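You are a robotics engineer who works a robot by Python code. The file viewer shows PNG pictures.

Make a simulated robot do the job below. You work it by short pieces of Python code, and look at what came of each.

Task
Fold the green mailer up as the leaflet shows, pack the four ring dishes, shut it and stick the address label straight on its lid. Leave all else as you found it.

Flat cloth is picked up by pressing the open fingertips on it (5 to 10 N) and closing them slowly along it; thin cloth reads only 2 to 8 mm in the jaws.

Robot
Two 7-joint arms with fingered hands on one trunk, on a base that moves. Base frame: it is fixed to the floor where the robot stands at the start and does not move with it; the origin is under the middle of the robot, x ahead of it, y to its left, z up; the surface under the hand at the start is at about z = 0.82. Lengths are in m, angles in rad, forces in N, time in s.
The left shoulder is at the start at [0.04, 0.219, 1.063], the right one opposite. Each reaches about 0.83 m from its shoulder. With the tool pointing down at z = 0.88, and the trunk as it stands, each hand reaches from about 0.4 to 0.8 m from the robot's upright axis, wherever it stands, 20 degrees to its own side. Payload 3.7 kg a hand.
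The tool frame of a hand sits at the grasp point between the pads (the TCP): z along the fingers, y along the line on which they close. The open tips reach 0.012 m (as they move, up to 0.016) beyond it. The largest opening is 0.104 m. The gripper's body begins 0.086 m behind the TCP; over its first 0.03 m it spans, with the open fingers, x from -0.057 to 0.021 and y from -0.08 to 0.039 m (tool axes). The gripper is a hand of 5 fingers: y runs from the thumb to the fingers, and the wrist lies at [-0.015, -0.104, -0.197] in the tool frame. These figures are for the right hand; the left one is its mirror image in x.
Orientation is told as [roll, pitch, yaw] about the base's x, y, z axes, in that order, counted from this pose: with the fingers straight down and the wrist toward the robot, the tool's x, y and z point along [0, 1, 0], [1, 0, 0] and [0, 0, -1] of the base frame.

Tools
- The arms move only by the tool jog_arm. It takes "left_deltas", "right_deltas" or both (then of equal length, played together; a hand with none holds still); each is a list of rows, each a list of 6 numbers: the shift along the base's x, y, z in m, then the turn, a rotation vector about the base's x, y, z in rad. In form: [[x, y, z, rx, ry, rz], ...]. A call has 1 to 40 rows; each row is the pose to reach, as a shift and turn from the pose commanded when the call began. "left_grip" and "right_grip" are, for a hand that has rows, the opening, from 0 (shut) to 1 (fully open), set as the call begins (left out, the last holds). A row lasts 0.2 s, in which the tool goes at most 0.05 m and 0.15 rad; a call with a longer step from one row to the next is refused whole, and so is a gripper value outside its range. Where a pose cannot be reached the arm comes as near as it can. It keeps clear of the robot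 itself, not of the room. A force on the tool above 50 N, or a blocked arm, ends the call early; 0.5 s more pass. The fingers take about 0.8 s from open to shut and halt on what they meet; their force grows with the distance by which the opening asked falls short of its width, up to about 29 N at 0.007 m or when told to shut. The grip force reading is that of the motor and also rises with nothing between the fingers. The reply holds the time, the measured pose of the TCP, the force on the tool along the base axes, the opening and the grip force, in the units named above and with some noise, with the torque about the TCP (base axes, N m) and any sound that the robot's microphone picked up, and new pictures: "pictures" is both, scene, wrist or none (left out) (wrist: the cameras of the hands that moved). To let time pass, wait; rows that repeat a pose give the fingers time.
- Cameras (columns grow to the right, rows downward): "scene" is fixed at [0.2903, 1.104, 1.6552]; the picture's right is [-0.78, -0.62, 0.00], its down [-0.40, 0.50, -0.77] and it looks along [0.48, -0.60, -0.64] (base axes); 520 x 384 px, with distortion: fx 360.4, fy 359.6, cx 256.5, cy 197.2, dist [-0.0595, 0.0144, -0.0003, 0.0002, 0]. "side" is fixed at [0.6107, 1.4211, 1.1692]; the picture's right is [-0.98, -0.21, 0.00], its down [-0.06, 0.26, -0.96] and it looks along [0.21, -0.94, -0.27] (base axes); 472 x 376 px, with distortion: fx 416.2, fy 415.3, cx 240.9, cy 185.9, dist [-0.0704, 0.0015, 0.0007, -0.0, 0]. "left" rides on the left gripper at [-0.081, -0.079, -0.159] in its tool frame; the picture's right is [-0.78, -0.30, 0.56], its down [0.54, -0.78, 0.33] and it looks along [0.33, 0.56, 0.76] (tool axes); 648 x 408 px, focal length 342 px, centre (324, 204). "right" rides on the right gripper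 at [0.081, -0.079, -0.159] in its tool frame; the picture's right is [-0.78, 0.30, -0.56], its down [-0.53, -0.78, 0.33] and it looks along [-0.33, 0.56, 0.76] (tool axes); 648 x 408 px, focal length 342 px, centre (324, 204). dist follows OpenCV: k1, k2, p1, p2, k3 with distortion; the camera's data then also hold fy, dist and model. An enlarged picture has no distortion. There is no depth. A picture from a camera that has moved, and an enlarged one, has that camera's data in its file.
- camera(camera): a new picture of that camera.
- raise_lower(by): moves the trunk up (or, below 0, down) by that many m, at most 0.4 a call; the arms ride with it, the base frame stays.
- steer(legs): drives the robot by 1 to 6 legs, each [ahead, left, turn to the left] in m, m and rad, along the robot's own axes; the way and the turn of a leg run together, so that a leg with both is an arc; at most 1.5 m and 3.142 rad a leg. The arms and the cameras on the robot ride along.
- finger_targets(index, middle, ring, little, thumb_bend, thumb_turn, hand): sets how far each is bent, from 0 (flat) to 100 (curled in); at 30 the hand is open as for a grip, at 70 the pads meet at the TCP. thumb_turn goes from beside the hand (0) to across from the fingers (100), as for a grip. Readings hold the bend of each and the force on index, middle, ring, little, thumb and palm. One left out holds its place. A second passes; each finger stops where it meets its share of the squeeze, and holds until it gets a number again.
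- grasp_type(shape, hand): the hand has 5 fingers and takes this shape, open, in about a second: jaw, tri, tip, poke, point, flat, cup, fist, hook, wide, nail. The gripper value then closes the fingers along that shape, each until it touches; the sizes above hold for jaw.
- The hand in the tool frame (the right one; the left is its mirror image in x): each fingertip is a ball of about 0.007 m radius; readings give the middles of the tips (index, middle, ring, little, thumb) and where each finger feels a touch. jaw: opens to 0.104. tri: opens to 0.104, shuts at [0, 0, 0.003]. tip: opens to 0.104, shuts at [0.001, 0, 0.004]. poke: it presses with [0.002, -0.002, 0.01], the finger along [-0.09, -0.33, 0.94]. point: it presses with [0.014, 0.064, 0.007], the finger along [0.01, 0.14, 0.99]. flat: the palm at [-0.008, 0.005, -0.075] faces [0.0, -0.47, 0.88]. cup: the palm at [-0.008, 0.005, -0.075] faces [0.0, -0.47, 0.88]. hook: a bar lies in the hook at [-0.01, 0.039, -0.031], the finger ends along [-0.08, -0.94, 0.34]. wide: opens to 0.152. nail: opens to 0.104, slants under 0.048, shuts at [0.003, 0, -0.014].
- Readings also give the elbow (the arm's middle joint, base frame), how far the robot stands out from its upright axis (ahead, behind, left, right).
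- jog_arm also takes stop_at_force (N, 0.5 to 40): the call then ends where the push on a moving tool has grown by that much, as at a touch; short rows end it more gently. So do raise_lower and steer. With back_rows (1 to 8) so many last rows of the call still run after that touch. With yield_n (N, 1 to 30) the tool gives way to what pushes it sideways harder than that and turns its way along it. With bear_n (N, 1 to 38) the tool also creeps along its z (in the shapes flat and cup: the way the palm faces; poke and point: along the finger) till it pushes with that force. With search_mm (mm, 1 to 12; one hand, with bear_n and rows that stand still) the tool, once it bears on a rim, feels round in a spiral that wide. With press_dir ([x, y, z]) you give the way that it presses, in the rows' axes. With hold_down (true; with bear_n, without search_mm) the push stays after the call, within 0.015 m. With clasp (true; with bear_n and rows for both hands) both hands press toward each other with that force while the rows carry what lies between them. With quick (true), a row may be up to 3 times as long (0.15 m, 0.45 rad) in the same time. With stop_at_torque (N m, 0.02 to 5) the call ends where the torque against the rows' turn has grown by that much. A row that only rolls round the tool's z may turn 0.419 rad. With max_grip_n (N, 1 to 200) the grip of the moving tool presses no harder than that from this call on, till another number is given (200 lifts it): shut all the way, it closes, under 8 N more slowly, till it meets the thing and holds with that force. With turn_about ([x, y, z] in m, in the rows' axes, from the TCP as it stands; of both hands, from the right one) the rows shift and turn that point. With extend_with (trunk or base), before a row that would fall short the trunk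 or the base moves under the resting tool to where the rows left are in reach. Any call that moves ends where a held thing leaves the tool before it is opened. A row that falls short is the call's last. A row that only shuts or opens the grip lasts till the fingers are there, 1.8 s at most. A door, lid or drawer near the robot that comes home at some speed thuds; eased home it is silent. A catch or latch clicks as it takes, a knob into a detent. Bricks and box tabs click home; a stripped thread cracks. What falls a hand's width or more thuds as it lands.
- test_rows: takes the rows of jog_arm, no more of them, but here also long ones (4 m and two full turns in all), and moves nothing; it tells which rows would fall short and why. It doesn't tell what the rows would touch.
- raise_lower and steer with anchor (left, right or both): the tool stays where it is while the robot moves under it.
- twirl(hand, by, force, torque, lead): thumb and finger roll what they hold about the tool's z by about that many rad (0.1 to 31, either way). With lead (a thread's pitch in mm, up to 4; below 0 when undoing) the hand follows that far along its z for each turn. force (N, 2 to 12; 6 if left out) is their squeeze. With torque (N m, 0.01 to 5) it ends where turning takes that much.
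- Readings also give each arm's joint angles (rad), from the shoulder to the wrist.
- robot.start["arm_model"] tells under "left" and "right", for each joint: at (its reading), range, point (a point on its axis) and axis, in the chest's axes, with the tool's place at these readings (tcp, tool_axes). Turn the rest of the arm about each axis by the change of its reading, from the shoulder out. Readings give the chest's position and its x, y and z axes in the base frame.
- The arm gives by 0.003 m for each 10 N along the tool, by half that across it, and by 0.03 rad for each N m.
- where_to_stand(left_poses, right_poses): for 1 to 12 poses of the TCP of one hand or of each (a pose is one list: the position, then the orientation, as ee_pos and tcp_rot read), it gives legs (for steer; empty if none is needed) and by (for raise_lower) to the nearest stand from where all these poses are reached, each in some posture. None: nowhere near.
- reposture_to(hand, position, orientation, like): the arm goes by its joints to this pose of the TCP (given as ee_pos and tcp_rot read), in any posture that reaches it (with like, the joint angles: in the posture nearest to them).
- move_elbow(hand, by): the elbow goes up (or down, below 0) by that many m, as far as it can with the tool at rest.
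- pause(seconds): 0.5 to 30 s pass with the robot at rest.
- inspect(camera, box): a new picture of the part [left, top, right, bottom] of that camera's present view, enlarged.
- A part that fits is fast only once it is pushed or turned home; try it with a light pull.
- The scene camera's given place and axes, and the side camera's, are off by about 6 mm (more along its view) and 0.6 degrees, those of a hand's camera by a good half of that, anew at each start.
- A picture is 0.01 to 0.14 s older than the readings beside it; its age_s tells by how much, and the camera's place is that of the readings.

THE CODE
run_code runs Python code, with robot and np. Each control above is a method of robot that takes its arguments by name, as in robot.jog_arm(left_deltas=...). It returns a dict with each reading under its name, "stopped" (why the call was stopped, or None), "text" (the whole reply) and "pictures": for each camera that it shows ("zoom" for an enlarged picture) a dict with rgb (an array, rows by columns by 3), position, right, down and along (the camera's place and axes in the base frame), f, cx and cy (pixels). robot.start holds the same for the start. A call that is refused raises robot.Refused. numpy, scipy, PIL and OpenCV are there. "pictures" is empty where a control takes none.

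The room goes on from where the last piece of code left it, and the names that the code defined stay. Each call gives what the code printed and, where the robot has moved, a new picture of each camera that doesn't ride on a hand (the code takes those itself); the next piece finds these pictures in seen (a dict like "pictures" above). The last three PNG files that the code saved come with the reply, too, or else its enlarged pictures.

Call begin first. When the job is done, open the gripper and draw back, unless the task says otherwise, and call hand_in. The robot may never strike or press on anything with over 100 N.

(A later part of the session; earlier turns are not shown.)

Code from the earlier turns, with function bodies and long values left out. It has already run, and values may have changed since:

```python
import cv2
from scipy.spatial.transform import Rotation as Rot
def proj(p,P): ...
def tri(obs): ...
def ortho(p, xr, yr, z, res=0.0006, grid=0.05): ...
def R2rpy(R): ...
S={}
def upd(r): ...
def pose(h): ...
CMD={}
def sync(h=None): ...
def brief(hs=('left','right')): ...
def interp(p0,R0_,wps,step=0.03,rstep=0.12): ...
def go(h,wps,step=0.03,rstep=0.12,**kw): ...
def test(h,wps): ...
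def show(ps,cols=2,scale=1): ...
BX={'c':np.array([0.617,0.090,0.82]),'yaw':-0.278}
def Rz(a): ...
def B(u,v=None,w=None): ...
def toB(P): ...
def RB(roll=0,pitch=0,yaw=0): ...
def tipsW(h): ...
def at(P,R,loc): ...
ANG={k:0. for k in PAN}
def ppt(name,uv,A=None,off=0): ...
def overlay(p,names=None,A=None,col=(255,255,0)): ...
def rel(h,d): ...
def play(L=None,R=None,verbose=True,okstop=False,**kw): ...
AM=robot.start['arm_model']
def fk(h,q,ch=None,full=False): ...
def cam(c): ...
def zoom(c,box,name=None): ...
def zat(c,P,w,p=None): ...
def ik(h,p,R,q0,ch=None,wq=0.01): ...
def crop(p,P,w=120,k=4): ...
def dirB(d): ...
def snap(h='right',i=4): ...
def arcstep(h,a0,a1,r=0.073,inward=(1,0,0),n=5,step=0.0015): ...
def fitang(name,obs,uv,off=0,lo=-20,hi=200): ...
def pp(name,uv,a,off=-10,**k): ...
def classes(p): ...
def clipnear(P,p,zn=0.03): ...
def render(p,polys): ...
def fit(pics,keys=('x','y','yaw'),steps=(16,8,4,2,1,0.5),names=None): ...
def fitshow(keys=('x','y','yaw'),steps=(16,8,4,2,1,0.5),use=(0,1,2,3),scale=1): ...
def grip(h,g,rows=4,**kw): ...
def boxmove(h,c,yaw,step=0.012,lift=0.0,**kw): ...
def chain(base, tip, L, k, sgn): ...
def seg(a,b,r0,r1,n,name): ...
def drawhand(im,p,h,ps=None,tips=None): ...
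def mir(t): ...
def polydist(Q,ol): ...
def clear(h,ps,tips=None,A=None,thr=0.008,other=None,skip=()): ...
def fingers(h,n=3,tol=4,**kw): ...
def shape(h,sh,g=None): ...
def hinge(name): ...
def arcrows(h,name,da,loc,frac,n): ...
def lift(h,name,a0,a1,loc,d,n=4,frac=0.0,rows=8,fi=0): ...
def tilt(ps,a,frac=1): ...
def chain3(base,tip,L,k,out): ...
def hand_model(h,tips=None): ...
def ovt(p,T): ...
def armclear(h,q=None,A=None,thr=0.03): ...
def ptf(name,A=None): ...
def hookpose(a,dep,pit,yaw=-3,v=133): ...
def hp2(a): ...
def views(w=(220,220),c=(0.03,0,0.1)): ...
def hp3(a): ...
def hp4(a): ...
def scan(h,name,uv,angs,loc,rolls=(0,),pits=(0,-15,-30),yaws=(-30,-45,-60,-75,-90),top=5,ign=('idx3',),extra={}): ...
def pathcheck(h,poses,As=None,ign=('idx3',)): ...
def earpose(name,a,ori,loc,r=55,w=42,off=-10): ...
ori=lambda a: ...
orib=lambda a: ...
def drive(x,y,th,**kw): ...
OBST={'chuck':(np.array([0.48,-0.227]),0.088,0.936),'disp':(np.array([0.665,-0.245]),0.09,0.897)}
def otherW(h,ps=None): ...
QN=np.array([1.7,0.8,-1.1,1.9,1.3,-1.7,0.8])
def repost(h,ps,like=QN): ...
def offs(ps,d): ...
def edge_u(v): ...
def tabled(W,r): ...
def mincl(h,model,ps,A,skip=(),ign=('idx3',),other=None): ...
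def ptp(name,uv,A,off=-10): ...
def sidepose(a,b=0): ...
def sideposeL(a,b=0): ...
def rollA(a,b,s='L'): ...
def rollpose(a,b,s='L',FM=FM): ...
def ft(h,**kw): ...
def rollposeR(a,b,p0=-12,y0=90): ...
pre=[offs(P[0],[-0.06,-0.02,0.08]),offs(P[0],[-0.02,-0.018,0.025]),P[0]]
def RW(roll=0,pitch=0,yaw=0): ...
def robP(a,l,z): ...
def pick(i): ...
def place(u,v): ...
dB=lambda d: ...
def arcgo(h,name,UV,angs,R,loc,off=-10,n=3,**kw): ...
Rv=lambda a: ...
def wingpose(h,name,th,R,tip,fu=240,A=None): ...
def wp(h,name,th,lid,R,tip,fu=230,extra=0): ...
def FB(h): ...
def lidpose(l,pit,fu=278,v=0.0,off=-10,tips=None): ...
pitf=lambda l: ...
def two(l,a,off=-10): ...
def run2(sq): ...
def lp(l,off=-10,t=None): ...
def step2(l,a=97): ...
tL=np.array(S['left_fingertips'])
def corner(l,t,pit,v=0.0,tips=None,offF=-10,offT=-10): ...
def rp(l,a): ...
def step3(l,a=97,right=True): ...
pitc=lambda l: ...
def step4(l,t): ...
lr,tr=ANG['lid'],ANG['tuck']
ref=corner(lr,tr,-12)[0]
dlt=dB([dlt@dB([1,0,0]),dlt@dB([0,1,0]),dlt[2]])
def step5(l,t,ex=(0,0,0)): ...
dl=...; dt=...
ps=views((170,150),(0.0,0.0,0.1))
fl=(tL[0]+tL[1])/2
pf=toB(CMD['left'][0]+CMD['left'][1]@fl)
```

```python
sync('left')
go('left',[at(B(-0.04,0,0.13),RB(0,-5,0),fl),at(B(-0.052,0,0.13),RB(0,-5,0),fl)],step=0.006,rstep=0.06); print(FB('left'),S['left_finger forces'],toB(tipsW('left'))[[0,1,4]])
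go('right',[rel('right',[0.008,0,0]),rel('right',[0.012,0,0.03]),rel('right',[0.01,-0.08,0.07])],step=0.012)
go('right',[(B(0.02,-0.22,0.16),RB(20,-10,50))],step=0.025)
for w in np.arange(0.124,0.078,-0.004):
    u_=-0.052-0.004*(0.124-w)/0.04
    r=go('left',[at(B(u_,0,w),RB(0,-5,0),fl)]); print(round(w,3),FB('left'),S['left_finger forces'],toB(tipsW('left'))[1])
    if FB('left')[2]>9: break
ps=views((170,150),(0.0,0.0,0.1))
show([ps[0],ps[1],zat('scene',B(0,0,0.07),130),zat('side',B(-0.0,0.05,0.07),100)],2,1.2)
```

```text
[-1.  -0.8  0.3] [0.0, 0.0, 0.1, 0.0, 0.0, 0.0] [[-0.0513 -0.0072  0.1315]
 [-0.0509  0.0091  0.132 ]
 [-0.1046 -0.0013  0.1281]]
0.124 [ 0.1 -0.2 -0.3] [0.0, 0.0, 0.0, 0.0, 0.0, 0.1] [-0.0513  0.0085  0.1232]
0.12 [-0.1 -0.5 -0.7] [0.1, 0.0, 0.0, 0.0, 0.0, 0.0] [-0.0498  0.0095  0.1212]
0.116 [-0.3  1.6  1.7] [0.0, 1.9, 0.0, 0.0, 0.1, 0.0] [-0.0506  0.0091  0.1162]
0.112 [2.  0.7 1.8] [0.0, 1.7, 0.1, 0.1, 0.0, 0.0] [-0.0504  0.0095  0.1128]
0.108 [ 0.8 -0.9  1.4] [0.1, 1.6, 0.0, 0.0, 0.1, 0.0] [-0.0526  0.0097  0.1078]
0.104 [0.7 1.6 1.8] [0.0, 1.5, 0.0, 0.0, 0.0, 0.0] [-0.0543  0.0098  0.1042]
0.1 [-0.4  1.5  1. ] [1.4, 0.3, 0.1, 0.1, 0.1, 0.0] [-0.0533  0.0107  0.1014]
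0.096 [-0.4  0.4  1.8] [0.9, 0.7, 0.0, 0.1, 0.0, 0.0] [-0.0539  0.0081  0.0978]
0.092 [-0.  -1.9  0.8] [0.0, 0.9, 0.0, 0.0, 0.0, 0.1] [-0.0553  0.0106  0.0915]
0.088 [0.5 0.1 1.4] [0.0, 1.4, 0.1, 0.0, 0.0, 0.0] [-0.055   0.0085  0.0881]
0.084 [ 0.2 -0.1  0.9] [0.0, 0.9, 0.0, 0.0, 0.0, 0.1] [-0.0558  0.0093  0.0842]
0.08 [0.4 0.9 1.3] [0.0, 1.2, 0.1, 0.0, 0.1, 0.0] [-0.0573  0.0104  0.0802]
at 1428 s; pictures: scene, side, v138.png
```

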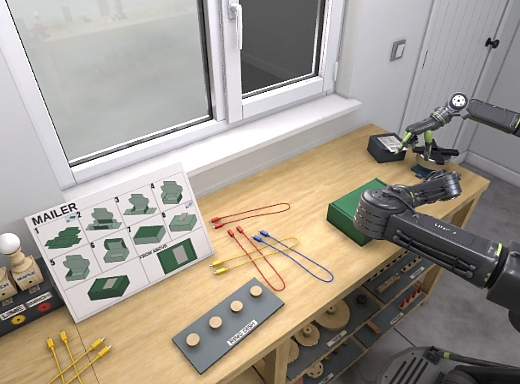

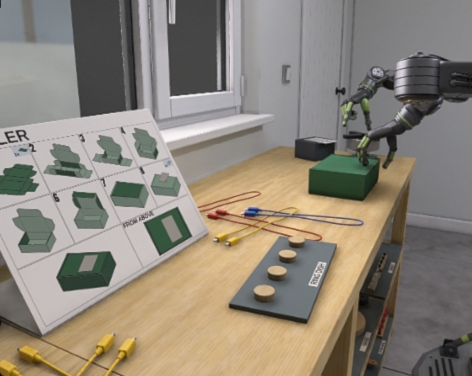

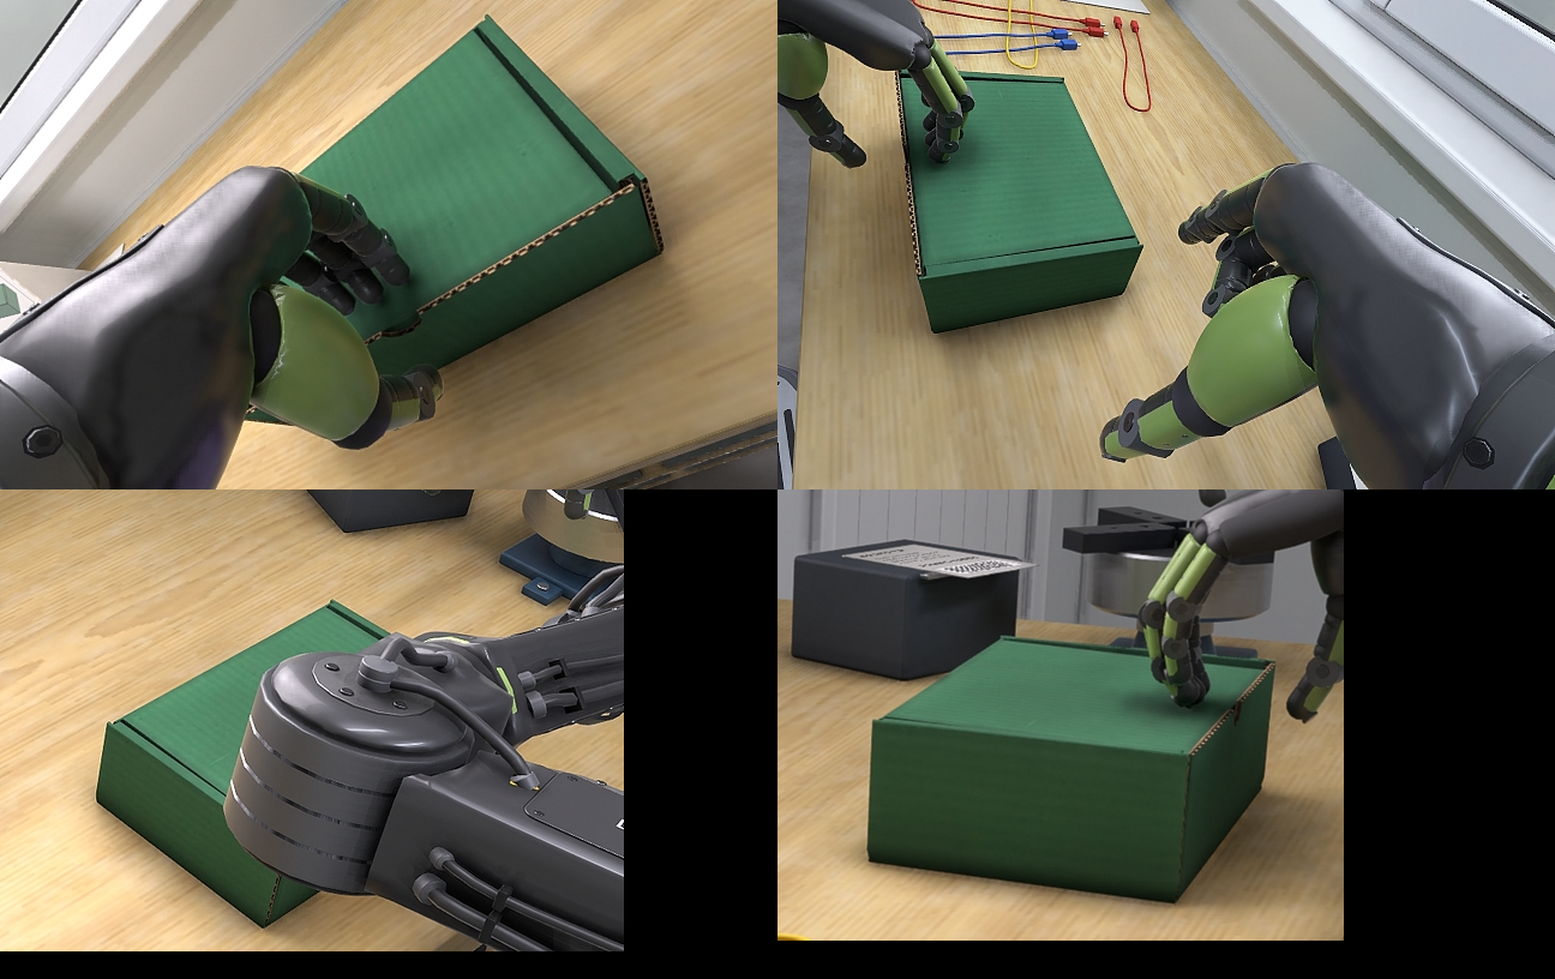

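```python
r=go('left',rel('left',[0,0,-0.006]),step=0.001,stop_at_force=3,okstop=True); print(FB('left'),S['left_finger forces'],toB(tipsW('left'))[1])
upd(robot.pause(seconds=3)); print(FB('left'),S['left_finger forces'],toB(tipsW('left'))[1])
i0=zat('side',B(-0.0,0.05,0.07),100)
for k in range(6):
    go('left',rel('left',[0,0,0.002]),okstop=True); print(S['left_finger forces'],toB(tipsW('left'))[1])
go('left',[rel('left',[0,0,0.04]),(B(-0.02,0.27,0.2),RB(-15,0,-20))],step=0.03)
upd(robot.pause(seconds=5))
show([i0,zat('side',B(-0.0,0.05,0.07),100),zat('scene',B(0,0,0.07),130),cam('right')],2,1.2)
```

```text
>> stopped in row 4 (left hand): the force on the tool changed by as much as was asked; the commanded pose now lies on the row's line, as far along as the tool got
[-1.1  1.1  2.4] [0.8, 1.7, 0.0, 0.0, 0.0, 0.0] [-0.0555  0.009   0.0791]
[ 0.4 -0.6  1.7] [0.1, 1.3, 0.0, 0.1, 0.1, 0.0] [-0.0554  0.0092  0.079 ]
[0.1, 0.0, 0.1, 0.0, 0.0, 0.1] [-0.0565  0.0086  0.0814]
[0.0, 0.1, 0.0, 0.1, 0.0, 0.0] [-0.0561  0.0086  0.0835]
[0.1, 0.0, 0.0, 0.0, 0.1, 0.1] [-0.0566  0.0094  0.085 ]
[0.0, 0.0, 0.0, 0.0, 0.0, 0.1] [-0.0566  0.0082  0.088 ]
[0.0, 0.1, 0.0, 0.0, 0.1, 0.0] [-0.0557  0.009   0.0899]
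[0.1, 0.0, 0.0, 0.1, 0.0, 0.1] [-0.0568  0.009   0.0909]
at 1443 s; pictures: scene, side, v139.png
```

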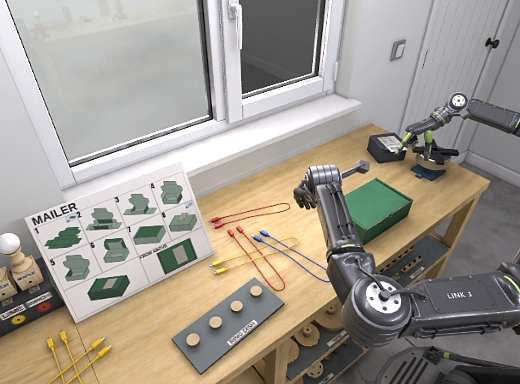

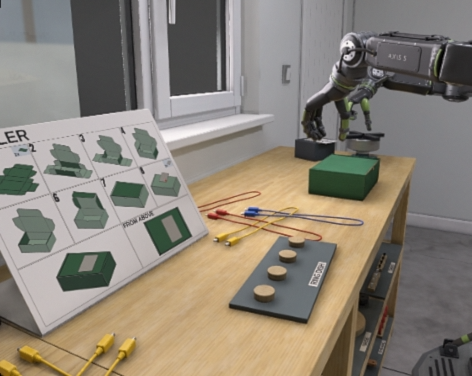

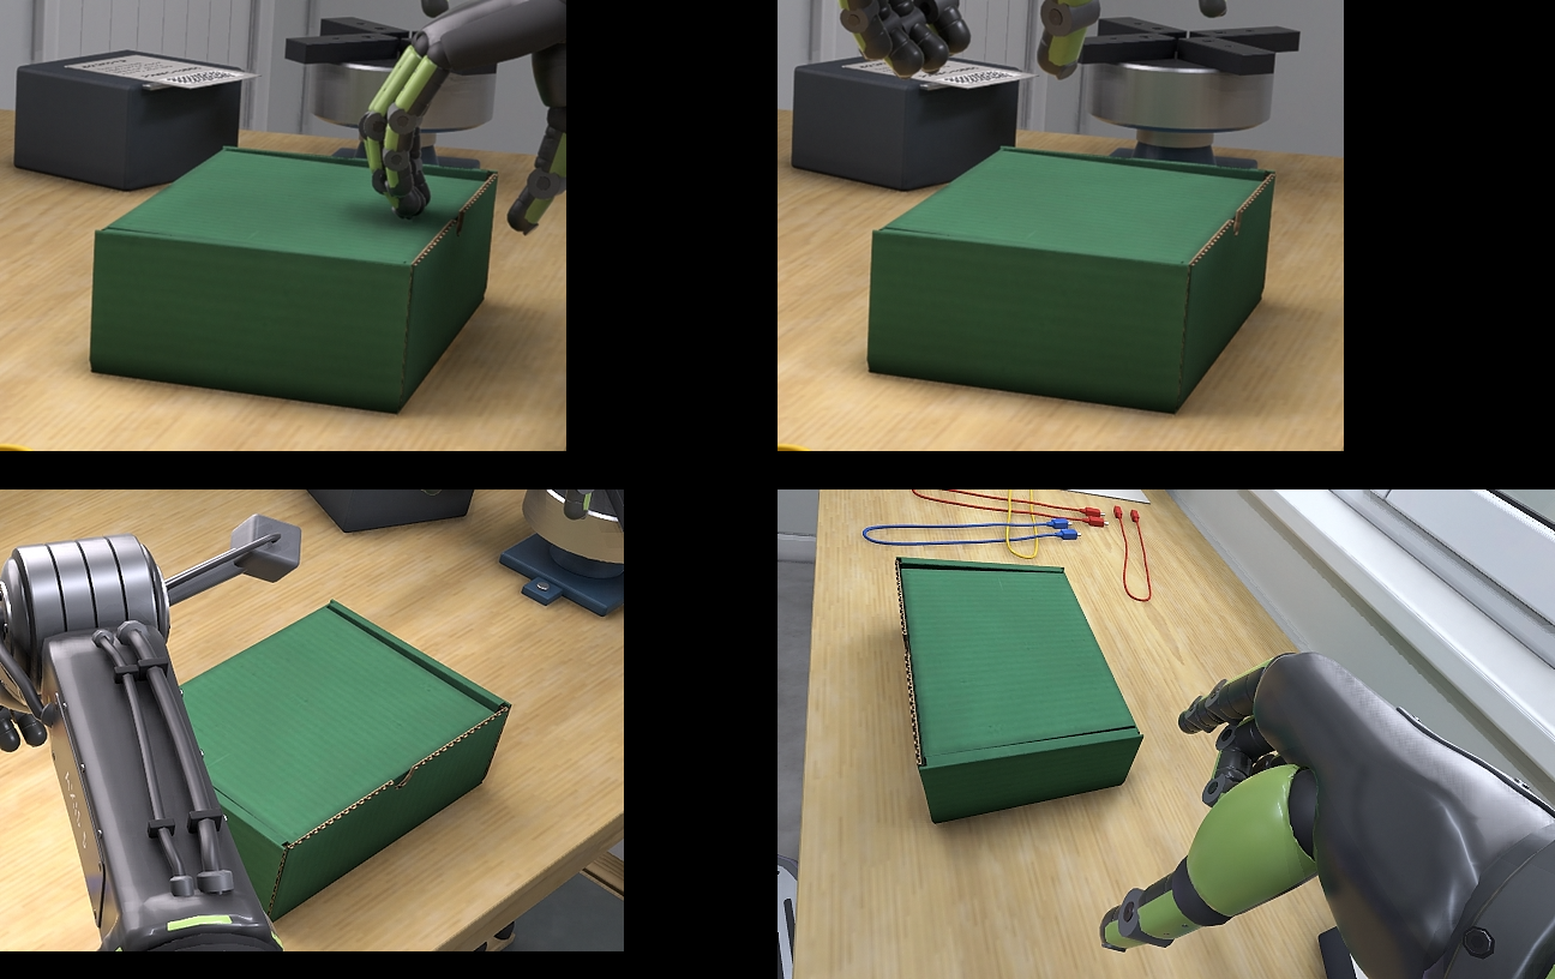

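```python
ANG.update(lid=90.5,back=90.5,tuck=90,wingL=90,wingR=90)
LP=np.array([0.63,-0.225,0.885])
def look(h,campos,target,roll=0):
    # tool pose for which this hand's camera stands at campos and looks at target, keeping the tool as upright as possible
    sx=1 if h=='right' else -1
    al=np.array([-0.33*sx,0.56,0.76]); al/=np.linalg.norm(al); d=np.array(target)-campos; d/=np.linalg.norm(d)
    best=None
    R1=Rot.align_vectors([d],[al])[0].as_matrix()
    for a in np.radians(np.arange(0,360,3)):
        R=Rot.from_rotvec(d*a).as_matrix()@R1; e=Rot.from_matrix(R@RB(0,0,0).T).magnitude()
        if best is None or e<best[0]: best=(e,R)
    R=Rot.from_rotvec(d*np.radians(roll)).as_matrix()@best[1]
    return (campos-R@np.array([0.081*sx,-0.079,-0.159]),R)
P1=(np.array([0.55,-0.30,1.04]),RW(0,0,-15))
way=[(np.array([0.52,-0.1,1.05]),RW(0,0,0)),P1]
c,ok=pathcheck('right',interp(*CMD['right'],way,0.02),ign=()); assert ok and c>0.01
go('right',way,step=0.035,right_grip=0.6)
pa=cam('right'); za=zat('right',LP,260,pa)
zs=zat('scene',LP,70); zd=zat('side',LP,70)
show([pa,za,zs,zd],2,1.3)
```

```text
check right 54.2 ('th3-chuck', 0) every row is in reach
at 1446 s; pictures: scene, side, v140.png
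```

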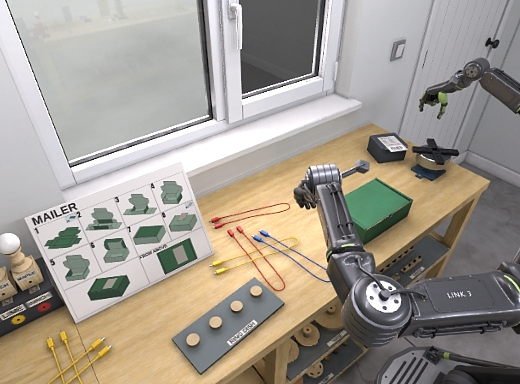

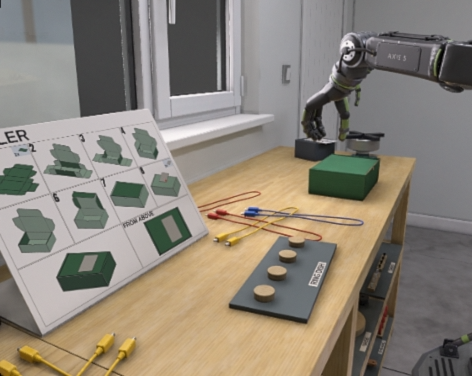

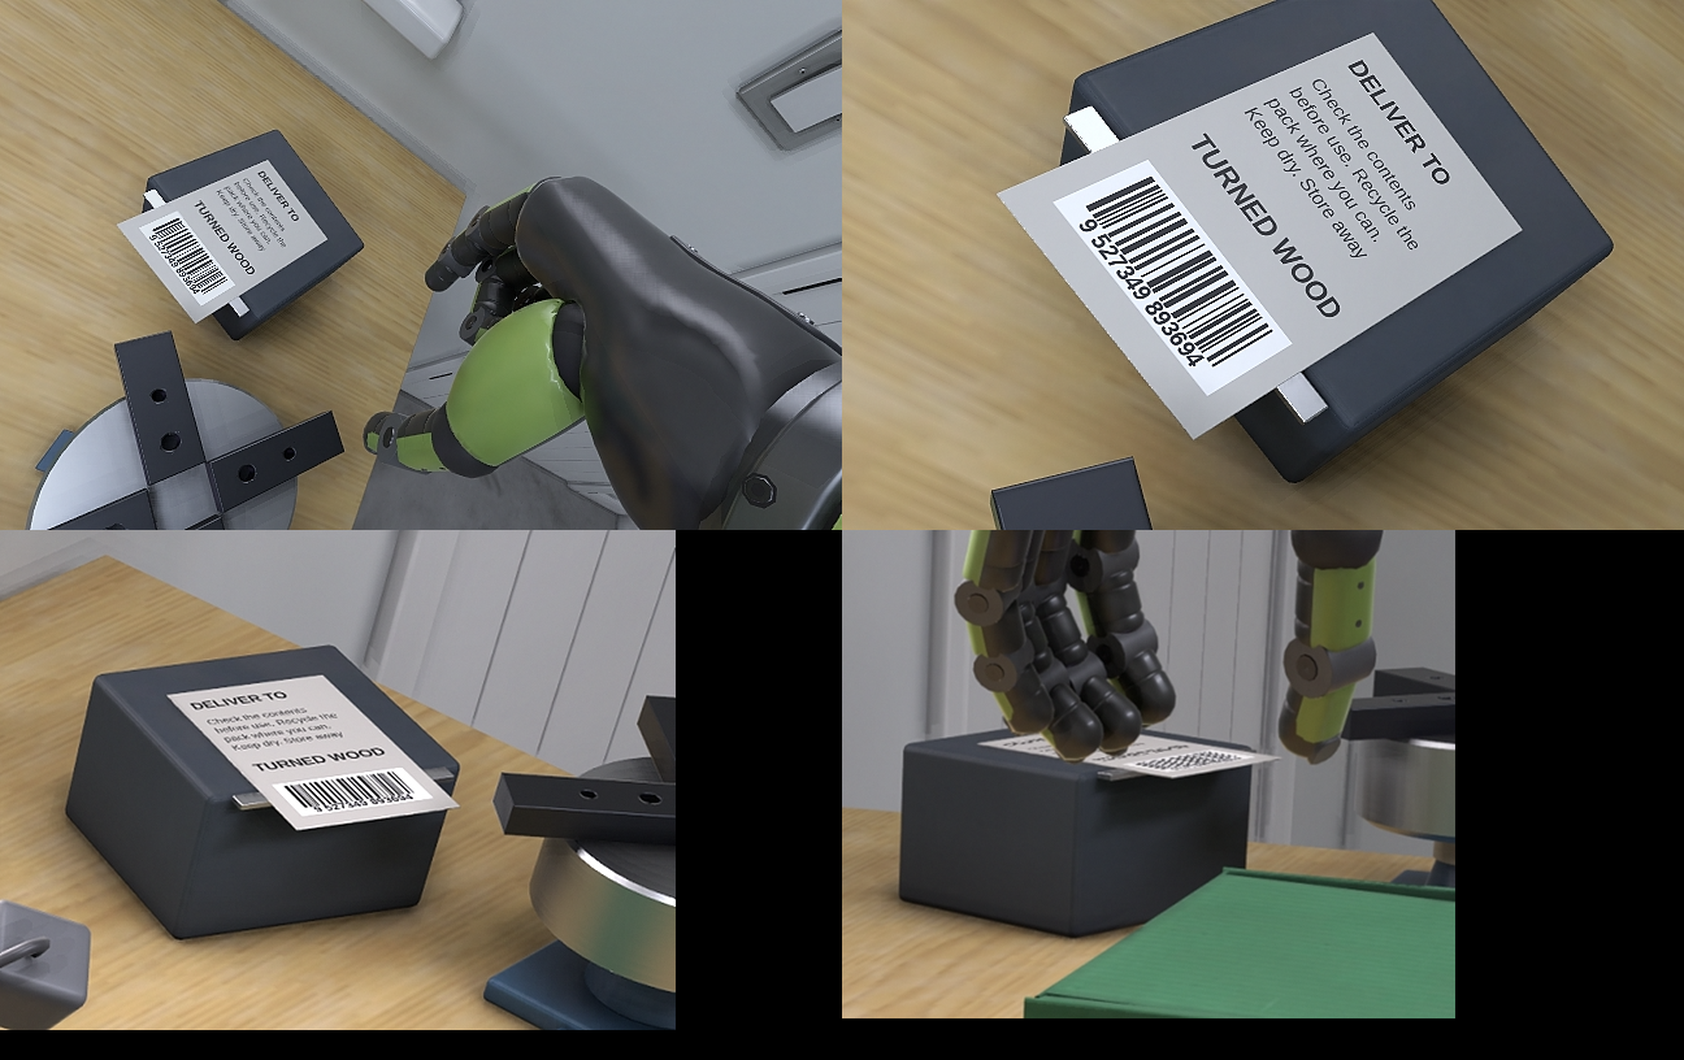

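```python
def mz(x,y,ox,oy,s=1.3): return ((x-ox+0.5)/s-0.5,(y-oy+0.5)/s-0.5)
ra=[(1373,33),(1522,231),(1195,438),(997,193)]; sc=[(167,695),(323,675),(459,805),(298,830)]
LC=[]
for a,b in zip(ra,sc):
    X,e=tri([(za,*mz(*a,842,0)),(zs,*mz(*b,0,530))]); LC.append(X); print(X,e)
LC=np.array(LC); print('sides',[round(np.linalg.norm(LC[i]-LC[(i+1)%4]),4) for i in range(4)]); d=(LC[0]+LC[1]-LC[2]-LC[3]); print('yaw',np.degrees(np.arctan2(d[1],d[0])))
for a,b in [((1064,121),(238,803)),((1304,420),(454,777))]:
    print('bar',tri([(za,*mz(*a,842,0)),(zs,*mz(*b,0,530))]))
zl=zoom('scene',[152,235,204,277]); 
show([zl,ortho(za,(0.5,0.76),(-0.36,-0.12),LC[:,2].mean(),0.0004,0.02)],2,1.5)
```

```text
[ 0.7111 -0.2331  0.896 ] [array([ 0.5, -1. ]), array([0.4, 0.7])]
[ 0.6634 -0.2922  0.8964] [array([ 0.7, -1.7]), array([0.9, 1. ])]
[ 0.5753 -0.2209  0.8976] [array([ 0.8, -2.8]), array([1.4, 0.8])]
[ 0.6219 -0.1618  0.8965] [array([ 0.2, -0.3]), array([0.1, 0.1])]
sides [np.float64(0.0759), np.float64(0.1133), np.float64(0.0752), np.float64(0.1142)]
yaw -38.793780764019985
bar (array([ 0.6492, -0.1682,  0.8947]), [array([ 2. , -4.8]), array([2.3, 2.2])])
bar (array([ 0.5865, -0.2448,  0.8959]), [array([ 0.2, -0.8]), array([0.4, 0.3])])
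at 1446 s; pictures: v141.png
```

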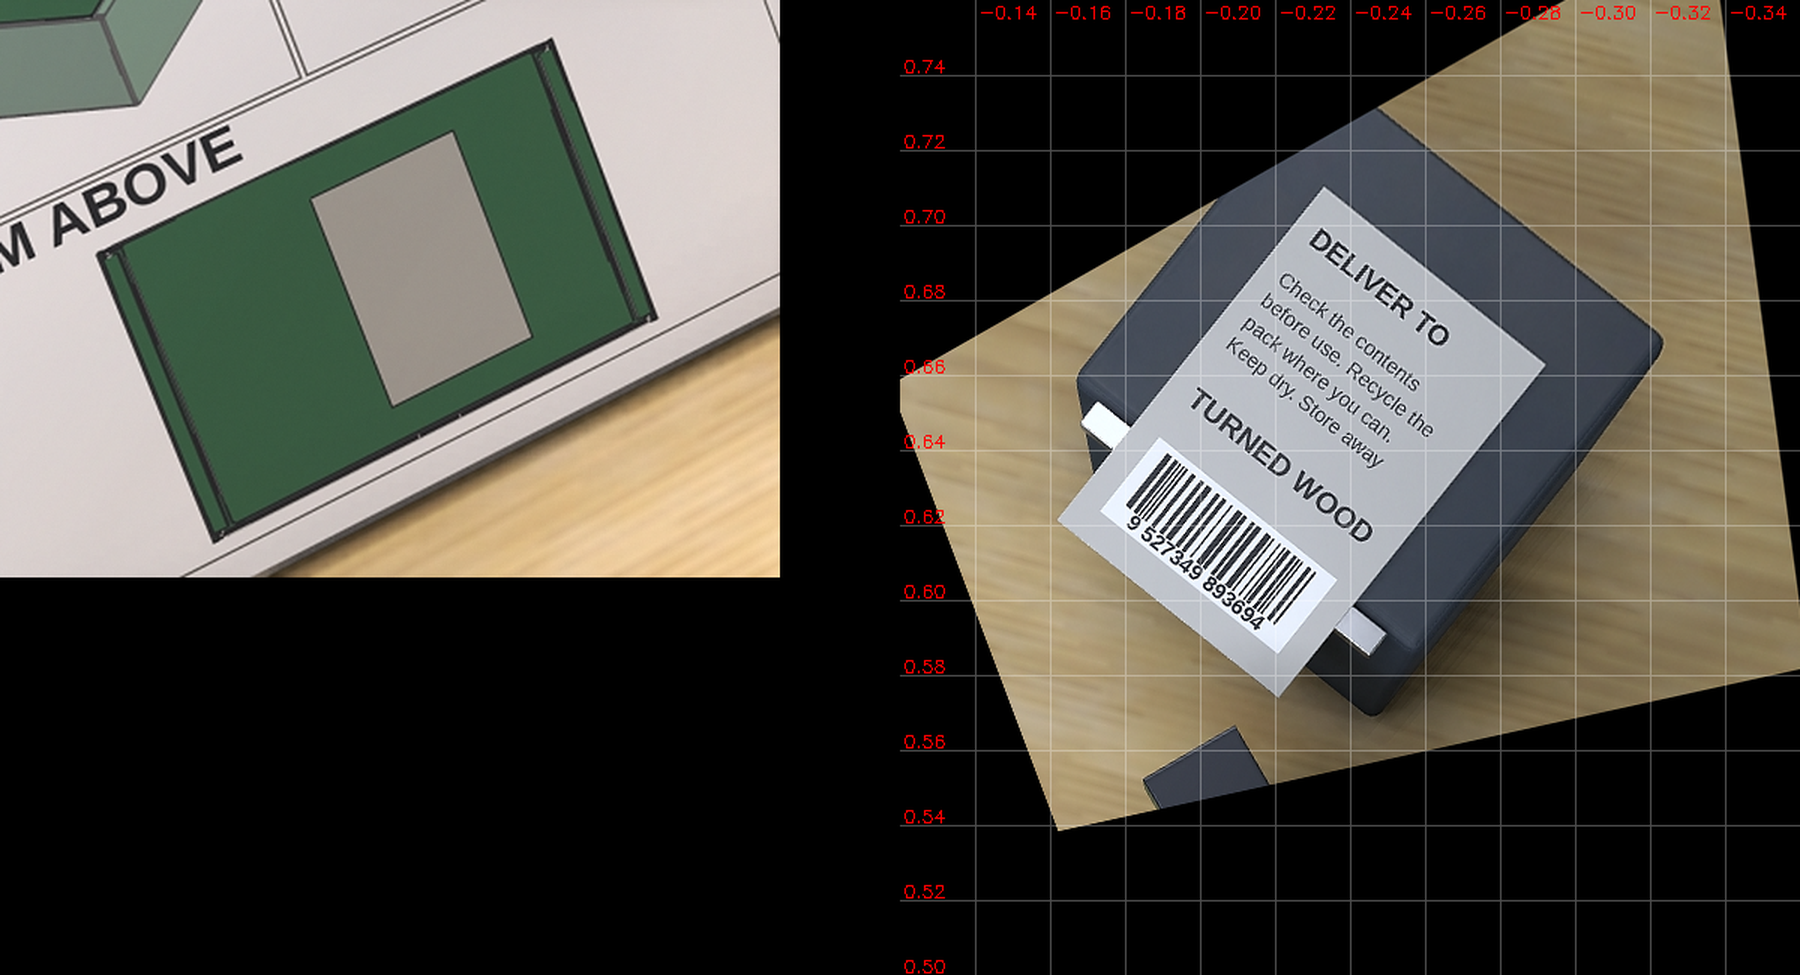

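```python
src=np.float32([(97,254),(552,39),(657,319),(214,543)]); lab=np.float32([(311,199),(453,131),(531,337),(393,407)])
dst=np.float32([(79.5,120),(79.5,-120),(-79.5,-120),(-79.5,120)])
H=cv2.getPerspectiveTransform(src,dst); q=cv2.perspectiveTransform(lab[None],H)[0]; print(q,q.mean(0))
print(cv2.perspectiveTransform(np.float32([[(419,436),(460,415)]]),H))
LYAW=np.radians(-38.8); Lf=np.array([np.cos(LYAW),np.sin(LYAW),0]); Ll=np.array([-Lf[1],Lf[0],0]); LE=(LC[2]+LC[3])/2; LE[2]=0.8965
def Rsup(yaw,down=0,roll=0):
    f=np.array([np.cos(yaw),np.sin(yaw),0]); l=np.array([-f[1],f[0],0]); z=f; y=np.array([0,0,-1.]); R=np.stack([np.cross(y,z),y,z],1)
    return Rot.from_rotvec(l*np.radians(down)).as_matrix()@Rot.from_rotvec(f*np.radians(roll)).as_matrix()@R
G=(LE+Lf*0.008,Rsup(LYAW,0))
print(np.array(AM['right']['range']).T, S['right_joint angles'])
PP=[(B(-0.05,-0.025,0.11),Rsup(BX['yaw'],d)) for d in (0,20,35)]
def six(P): return list(map(float,np.r_[P[0],R2rpy(P[1])]))
r=robot.where_to_stand(right_poses=[six(G),six((G[0]-Lf*0.06+[0,0,0.06],G[1]))]+[six(p) for p in PP]); print(r['text'])
rng=np.random.default_rng(0); lo,hi=np.array(AM['right']['range']).T
for P in [G]+PP:
    sol=[]
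    for k in range(25):
        q,e,er=ik('right',*P,rng.uniform(lo,hi)*0.7+np.array(QN)*0.3,wq=0.002)
        if e<0.002 and er<0.02: sol.append((round(float(np.minimum(q-lo,hi-q).min()),2),q,fk('right',q,full=True)[2][3]))
    sol.sort(key=lambda s_:-s_[0]); print(len(sol)); [print('  ',s_) for s_ in sol[:4]]
```

```text
[[ 58.0932  17.7665]
 [ 58.2181 -58.0436]
 [-57.6306 -57.6864]
 [-58.0301  17.5323]] [  0.1626 -20.1078]
[[[-77.9171  10.9437]
  [-77.783  -11.3242]]]
[[-1.1519 -0.4014 -2.5656  0.0349 -2.8623 -2.0071 -3.002 ]
 [ 2.9671  2.5656  2.5656  2.5133  2.8623  2.0071  3.002 ]] [1.403, 1.183, -1.012, 1.162, 1.295, -1.265, 0.072]
code187:13: UserWarning: Gimbal lock detected. Setting third angle to zero since it is not possible to uniquely determine all angles.
  r=robot.where_to_stand(right_poses=[six(G),six((G[0]-Lf*0.06+[0,0,0.06],G[1]))]+[six(p) for p in PP]); print(r['text'])
legs: []
by: 0.0
21
   (0.86, array([ 1.2873,  1.0225, -1.6821,  1.6502,  0.3829, -1.1084, -1.4825]), array([ 0.2171, -0.1906,  1.1016]))
   (0.86, array([ 1.2871,  1.0225, -1.6819,  1.6502,  0.3828, -1.1084, -1.4826]), array([ 0.2171, -0.1906,  1.1016]))
   (0.86, array([ 1.1145,  1.0218, -1.4444,  1.6502,  0.3435, -1.1429, -1.5829]), array([ 0.2076, -0.1895,  1.0766]))
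   (0.85, array([ 1.026 ,  1.013 , -1.3218,  1.6502,  0.3215, -1.1595, -1.6357]), array([ 0.2031, -0.1876,  1.0634]))
15
   (0.26, array([ 1.6324,  0.3523, -2.1081,  2.2497,  0.5027, -1.6784, -0.9157]), array([ 0.3636, -0.0385,  1.1631]))
   (0.25, array([ 1.8462,  0.1981, -2.3143,  2.2497,  0.6193, -1.5311, -0.6824]), array([0.3706, 0.0063, 1.227 ]))
   (0.25, array([ 1.4642,  0.4288, -1.9447,  2.2496,  0.4047, -1.7599, -1.0846]), array([ 0.3514, -0.0589,  1.1159]))
   (0.23, array([ 1.4082,  0.4471, -1.8902,  2.2496,  0.3712, -1.7818, -1.1392]), array([ 0.3464, -0.0635,  1.1008]))
12
   (0.33, array([ 1.9361,  0.3597, -2.166 ,  2.1858,  1.0222, -1.2449, -1.0275]), array([ 0.3465, -0.0395,  1.2523]))
   (0.33, array([ 1.8128,  0.4262, -2.0385,  2.1858, -2.1604,  1.3644,  2.0355]), array([ 0.3475, -0.0585,  1.2169]))
   (0.33, array([ 1.5889,  0.5002, -1.8078,  2.1857, -2.2448,  1.5495,  1.8994]), array([ 0.3432, -0.0783,  1.1552]))
   (0.33, array([ 1.6212,  0.4933, -1.8407,  2.1858,  0.9099, -1.5248, -1.2232]), array([ 0.3441, -0.0765,  1.1639]))
18
   (0.46, array([ 1.832 ,  0.4821, -1.9502,  2.0496, -1.8039,  1.2818,  1.7507]), array([ 0.3378, -0.0732,  1.2223]))
   (0.46, array([ 1.8766,  0.4656, -2.0003,  2.0496,  1.359 , -1.2367, -1.3807]), array([ 0.3372, -0.0687,  1.2345]))
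   (0.46, array([ 1.9038,  0.4535, -2.031 ,  2.0496, -1.7695,  1.2082,  1.7677]), array([ 0.3367, -0.0653,  1.242 ]))
   (0.46, array([ 1.8371,  0.4808, -1.9557,  2.0496,  1.3401, -1.2769, -1.3902]), array([ 0.3377, -0.0729,  1.2237]))
at 1446 s; pictures: scene, side
```

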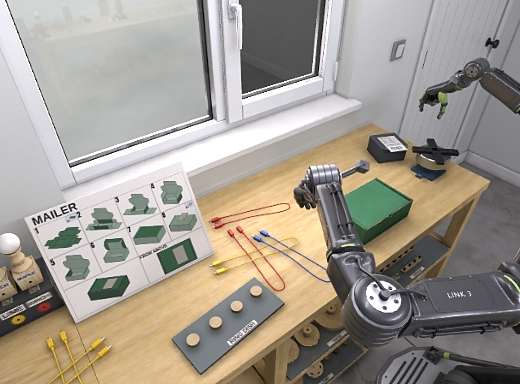

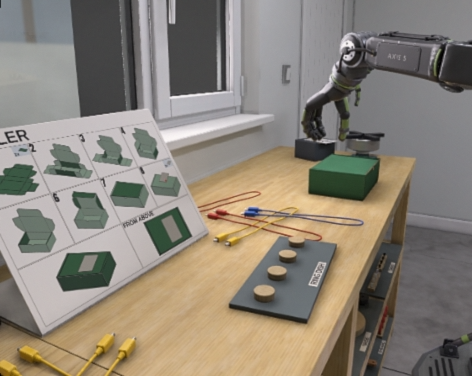

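```python
J=[]
for a,b in [((992,490),(518,806)),((1133,458),(502,774))]:
    X,e=tri([(za,*mz(*a,842,0)),(zs,*mz(*b,0,530))]); J.append(X); print(X,e,'along/left',(X-LE)@Lf,(X-LE)@Ll)
o=ortho(pa,(0.42,0.68),(-0.34,-0.1),0.936,0.0004,0.02)
show([o],1,1.2)
shape('right','tri',0.3); upd(robot.pause(seconds=0.6)); tR=np.array(S['right_fingertips']); print(tR)
C,r_,nm=hand_model('right')
G=(LE+Lf*0.007+Ll*0.006,Rsup(LYAW,0)); W=G[0]+C@G[1].T
for n in sorted(set(nm)):
    k=[i for i,x in enumerate(nm) if x==n]; print(n,'along',((W[k]-LE)@Lf).min().round(3),((W[k]-LE)@Lf).max().round(3),'rightmost',(((W[k]-LE)@Ll)-r_[k]).min().round(3),'lowest',(W[k,2]-r_[k]).min().round(3),'highest',(W[k,2]+r_[k]).max().round(3))
```

```text
[ 0.5467 -0.1859  0.9258] [array([-0.1,  0.5]), array([-0.3, -0.2])] along/left -0.04390165036805521 -0.028239272534170377
[ 0.5603 -0.2082  0.9246] [array([ 0.6, -2.2]), array([1. , 0.5])] along/left -0.0193065734316758 -0.037133526100461924
[[ 0.0084  0.0223  0.0039]
 [-0.0096  0.0234  0.0043]
 [-0.0249 -0.0066 -0.055 ]
 [-0.0366 -0.0073 -0.0616]
 [-0.0001 -0.023   0.003 ]]
cam along -0.168 -0.162 rightmost -0.104 lowest 0.958 highest 1.006
idx1 along -0.076 -0.031 rightmost -0.016 lowest 0.848 highest 0.878
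idx2 along -0.022 -0.003 rightmost -0.012 lowest 0.85 highest 0.871
idx3 along 0.001 0.011 rightmost -0.01 lowest 0.86 highest 0.881
lit1 along -0.083 -0.04 rightmost 0.038 lowest 0.864 highest 0.888
lit2 along -0.04 -0.039 rightmost 0.036 lowest 0.873 highest 0.906
lit3 along -0.055 -0.044 rightmost 0.036 lowest 0.893 highest 0.911
mid1 along -0.076 -0.031 rightmost 0.005 lowest 0.845 highest 0.876
mid2 along -0.021 -0.003 rightmost 0.007 lowest 0.848 highest 0.87
mid3 along 0.002 0.011 rightmost 0.008 lowest 0.858 highest 0.88
palm along -0.117 -0.076 rightmost -0.023 lowest 0.854 highest 0.968
ring1 along -0.078 -0.032 rightmost 0.024 lowest 0.86 highest 0.88
ring2 along -0.032 -0.031 rightmost 0.024 lowest 0.87 highest 0.905
ring3 along -0.048 -0.037 rightmost 0.024 lowest 0.892 highest 0.91
th1 along -0.086 -0.047 rightmost -0.018 lowest 0.9 highest 0.948
th2 along -0.038 -0.012 rightmost -0.01 lowest 0.926 highest 0.948
th3 along -0.004 0.01 rightmost -0.005 lowest 0.912 highest 0.94
wrist along -0.19 -0.135 rightmost -0.027 lowest 0.922 highest 1.048
at 1451 s; pictures: scene, side, v142.png
```

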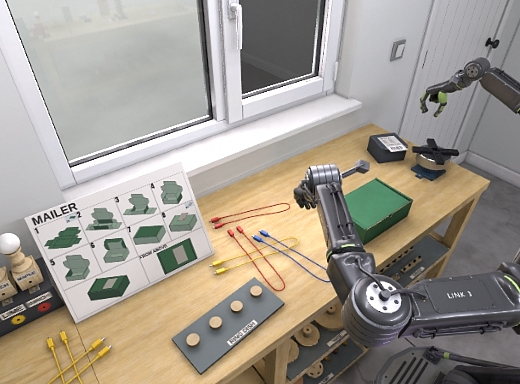

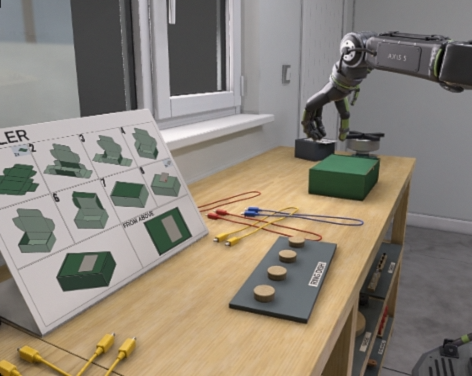

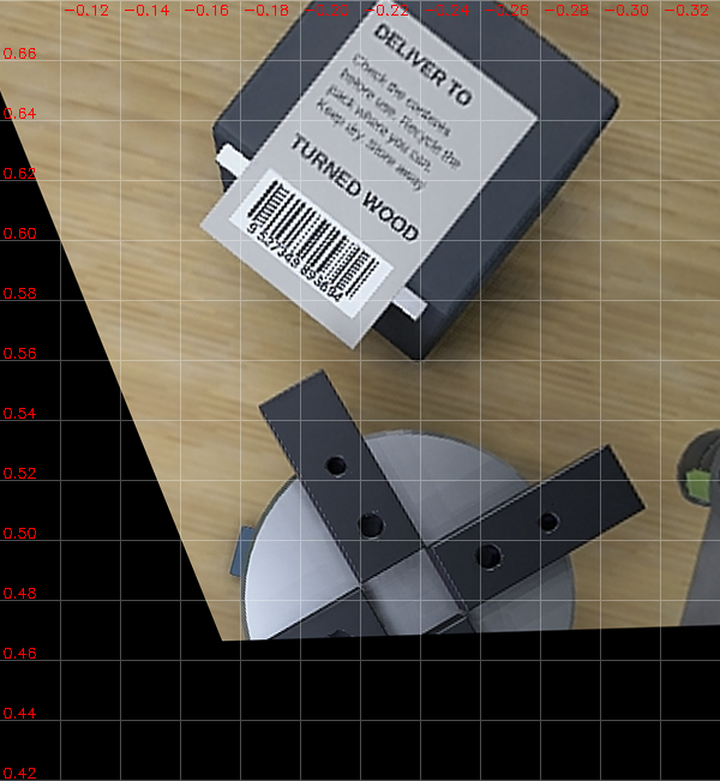

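```python
OBST0=dict(OBST); print(OBST)
GY=LYAW-np.radians(8); Gf=np.array([np.cos(GY),np.sin(GY),0])
G=(LE+Lf*0.008+Ll*0.005,Rsup(GY,0))
way=[(np.array([0.58,-0.18,1.08]),Rsup(np.radians(-15),75,-160)),(np.array([0.6,-0.12,1.08]),Rsup(np.radians(-20),45,-100)),(np.array([0.59,-0.13,1.05]),Rsup(np.radians(-35),20,-45)),(G[0]-Gf*0.05+[0,0,0.09],G[1])]
ps_=interp(*CMD['right'],way,0.03,0.12)
c,ok=pathcheck('right',ps_,ign=()); print(len(ps_)); assert ok and c>0.015
play(R=ps_); print(S['right_joint angles'],armclear('right',thr=0.05)); brief(['right'])
pa=cam('right')
def drawpts(p,P,col=(255,0,0),im=None):
    im=np.ascontiguousarray(np.asarray(p['rgb']).astype(np.uint8)).copy() if im is None else im
    uv=proj(p,np.array(P))
    for i in range(len(uv)): cv2.line(im,tuple(int(x) for x in np.round(uv[i]*16)),tuple(int(x) for x in np.round(uv[(i+1)%len(uv)]*16)),col,1,cv2.LINE_AA,4)
    return im
show([drawpts(pa,LC),zat('scene',LE,110)],2,1.3)
```

```text
{'chuck': (array([ 0.48 , -0.227]), 0.088, 0.936), 'disp': (array([ 0.665, -0.245]), 0.09, 0.897)}
  check right 5.1 ('idx1-chuck', 33) every row is in reach
34
Traceback (most recent call last):
  File "code189", line 6, in <module>
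    c,ok=pathcheck('right',ps_,ign=()); print(len(ps_)); assert ok and c>0.015
                                                                ^^^^^^^^^^^^^^
AssertionError
at 1451 s; pictures: scene, side
```

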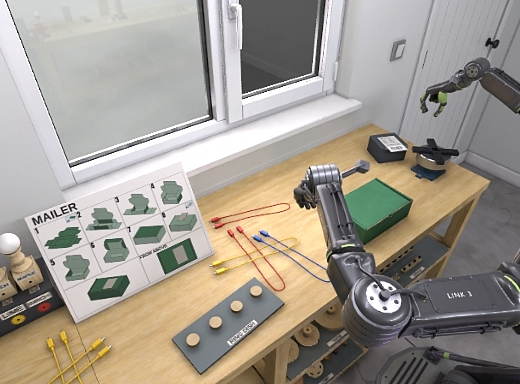

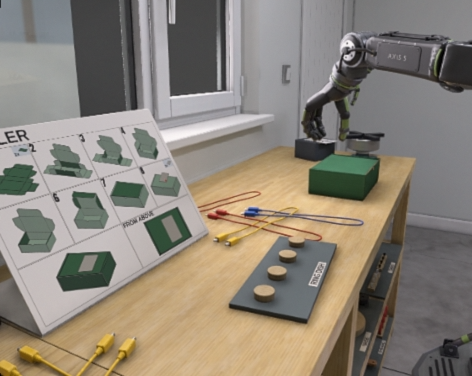

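```python
CHK=np.array([0.481,-0.239]); 
def boxd(W,c,yaw,half):
    q=np.abs((W-c)@Rz(yaw))-half; return np.linalg.norm(np.maximum(q,0),axis=1)+np.minimum(q.max(1),0)
DC=LE+Lf*0.083; DC[2]=0.858
def finecl(h,P,M=None):
    C,r,nm=M or hand_model(h); W=P[0]+C@P[1].T; out={}
    D={'jawA':boxd(W,np.r_[CHK,0.917],np.radians(30),np.array([0.085,0.013,0.009])),'jawB':boxd(W,np.r_[CHK,0.917],np.radians(120),np.array([0.085,0.013,0.009])),
       'body':np.hypot(np.maximum(np.linalg.norm(W[:,:2]-CHK,axis=1)-0.064,0),np.maximum(W[:,2]-0.91,0)),'foot':np.hypot(np.maximum(np.linalg.norm(W[:,:2]-CHK,axis=1)-0.085,0),np.maximum(W[:,2]-0.838,0)),
       'disp':boxd(W,DC,LYAW,np.array([0.053,0.06,0.038])),'table':W[:,2]-0.8205,'box':boxd(W,B(0,0,0.0385),BX['yaw'],np.array([0.081,0.121,0.0395]))}
    for k,d in D.items():
        i=(d-r).argmin(); out[k]=(round(float((d-r)[i])*1000),nm[i])
    return out
def finepath(h,ps):
    M=hand_model(h); R_=[finecl(h,p,M) for p in ps]; o={k:min(r[k] for r in R_) for k in R_[0]}; print(o); return min(v[0] for v in o.values())
assert finepath('right',ps_)>12
play(R=ps_); print(S['right_joint angles'],S['right_elbow']); brief(['right'])
pa=cam('right')
def drawpts(p,P,col=(255,0,0),im=None):
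    im=np.ascontiguousarray(np.asarray(p['rgb']).astype(np.uint8)).copy() if im is None else im
    uv=proj(p,np.array(P))
    for i in range(len(uv)): cv2.line(im,tuple(int(x) for x in np.round(uv[i]*16)),tuple(int(x) for x in np.round(uv[(i+1)%len(uv)]*16)),col,1,cv2.LINE_AA,4)
    return im
show([drawpts(pa,LC),zat('scene',LE,110)],2,1.3)
pre=(G[0]-Gf*0.04,G[1]); nxt=interp(*CMD['right'],[pre,G],0.008); finepath('right',nxt); print(test('right',nxt)[:100])
```

```text
{'jawA': (35, 'idx2'), 'jawB': (75, 'palm'), 'body': (57, 'idx1'), 'foot': (105, 'idx1'), 'disp': (87, 'mid3'), 'table': (115, 'mid1'), 'box': (111, 'palm')}
  >> right hand out of reach, approached as far as the arm can: row 33 (row 33: the arm would meet the robot's body; short by 0.009 m and 0.122 rad)
Traceback (most recent call last):
  File "code190", line 16, in <module>
    play(R=ps_); print(S['right_joint angles'],S['right_elbow']); brief(['right'])
    ~~~~^^^^^^^
  File "code16", line 17, in play
    if short and max(err.values())>0.006: raise Halt('fell short %s'%err)
                                          ^^^^^^^^^^^^^^^^^^^^^^^^^^^^^^^
Halt: fell short {'right': np.float64(0.016473069331413907)}
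at 1460 s; pictures: scene, side
```

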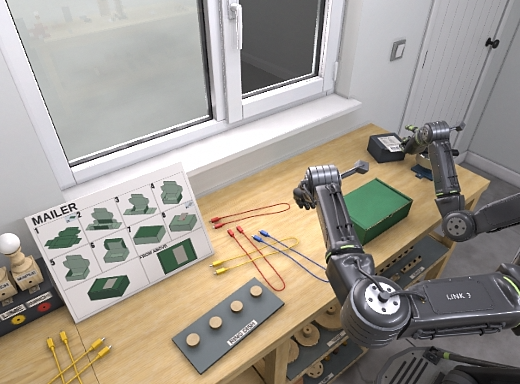

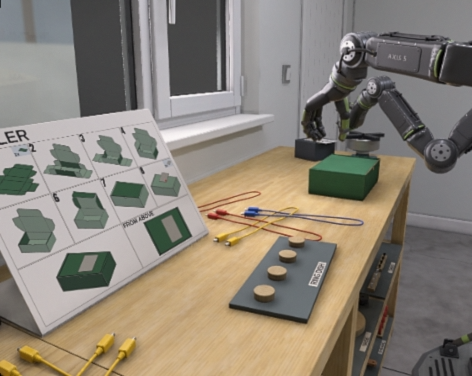

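```python
print(S['right_joint angles'],S['right_elbow'],pose('right')[0],S['chest position'])
r=upd(robot.move_elbow(hand='right',by=0.15)); sync('right'); print(r['stopped'],S['right_joint angles'],S['right_elbow'],pose('right')[0])
hi_=(G[0]-Gf*0.05+[0,0,0.09],G[1]); pre=(G[0]-Gf*0.04,G[1])
nxt=interp(*CMD['right'],[hi_,pre,G],0.012); finepath('right',nxt); print(test('right',nxt)[:300])
```

```text
[0.667, -0.269, 0.375, 1.854, -0.756, -1.473, 3.011] [0.283, 0.1405, 0.9231] [ 0.5771 -0.1494  1.0012] [0.0553, 0.3101, 1.1536]
None [0.668, -0.269, 0.375, 1.854, -0.756, -1.473, 3.011] [0.283, 0.1405, 0.9231] [ 0.5772 -0.1493  1.0014]
{'jawA': (22, 'th1'), 'jawB': (43, 'cam'), 'body': (40, 'idx1'), 'foot': (26, 'idx1'), 'disp': (9, 'mid3'), 'table': (25, 'mid1'), 'box': (79, 'wrist')}
right hand would fall short: row 1, 2, 3, 4, 5, 6, 7, 8, 9, 10, 11, 12, 13, 14 (row 1: the arm would meet the robot's body; short by 0.007 m and 0.105 rad; another posture of the arm reaches the last pose; with extend_with the robot looks for a place from which the rows are in reach)
right fingertip
at 1461 s; pictures: scene, side
```

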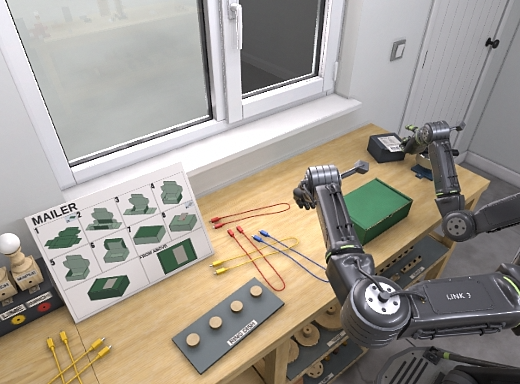

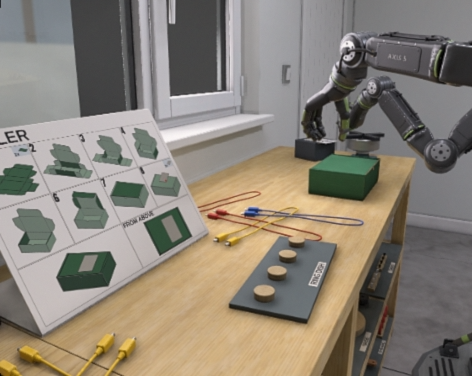

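```python
up=(np.array([0.59,-0.13,1.15]),Rsup(np.radians(-35),20,-45))
ps_=interp(*CMD['right'],[(np.array([0.59,-0.135,1.05]),Rsup(np.radians(-35),20,-45)),up],0.03); print(test('right',ps_)[:80])
play(R=ps_); print(S['right_joint angles'],S['right_elbow'])
tgt=(np.array([0.58,-0.16,1.15]),Rsup(GY,15))
q1,e,er=ik('right',*tgt,np.array([1.29,1.02,-1.68,1.65,0.38,-1.11,-1.48])); q0=np.array(S['right_joint angles']); print(q1,e,er)
for s_ in np.linspace(0,1,9):
    q=q0+(q1-q0)*s_; P=fk('right',q); print(P[0].round(2),fk('right',q,full=True)[2][3].round(2),min(finecl('right',P).values()))
```

```text
every row is in reach
right fingertips at the last pose, as now bent (base frame
[1.08, -0.016, 0.04, 1.602, -0.874, -2.019, 2.464] [0.3593, 0.0594, 1.0232]
[ 1.7805  0.9355 -1.3923  1.6224  1.0528 -1.7522 -1.8863] 3.3163150431013114e-06 3.2600747174840695e-05
[ 0.59 -0.13  1.15] [0.36 0.06 1.02] (198, 'mid2')
[ 0.63 -0.09  1.2 ] [0.36 0.03 1.05] (269, 'lit1')
[ 0.64 -0.06  1.23] [ 0.36 -0.01  1.08] (319, 'mid3')
[ 0.64 -0.04  1.23] [ 0.36 -0.04  1.11] (318, 'th3')
[ 0.62 -0.05  1.23] [ 0.34 -0.07  1.13] (318, 'th3')
[ 0.61 -0.07  1.22] [ 0.33 -0.1   1.15] (308, 'th3')
[ 0.6  -0.1   1.21] [ 0.3  -0.13  1.18] (280, 'idx3')
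[ 0.59 -0.13  1.19] [ 0.27 -0.15  1.19] (236, 'idx2')
[ 0.58 -0.16  1.15] [ 0.24 -0.17  1.2 ] (190, 'idx2')
at 1463 s; pictures: scene, side
```

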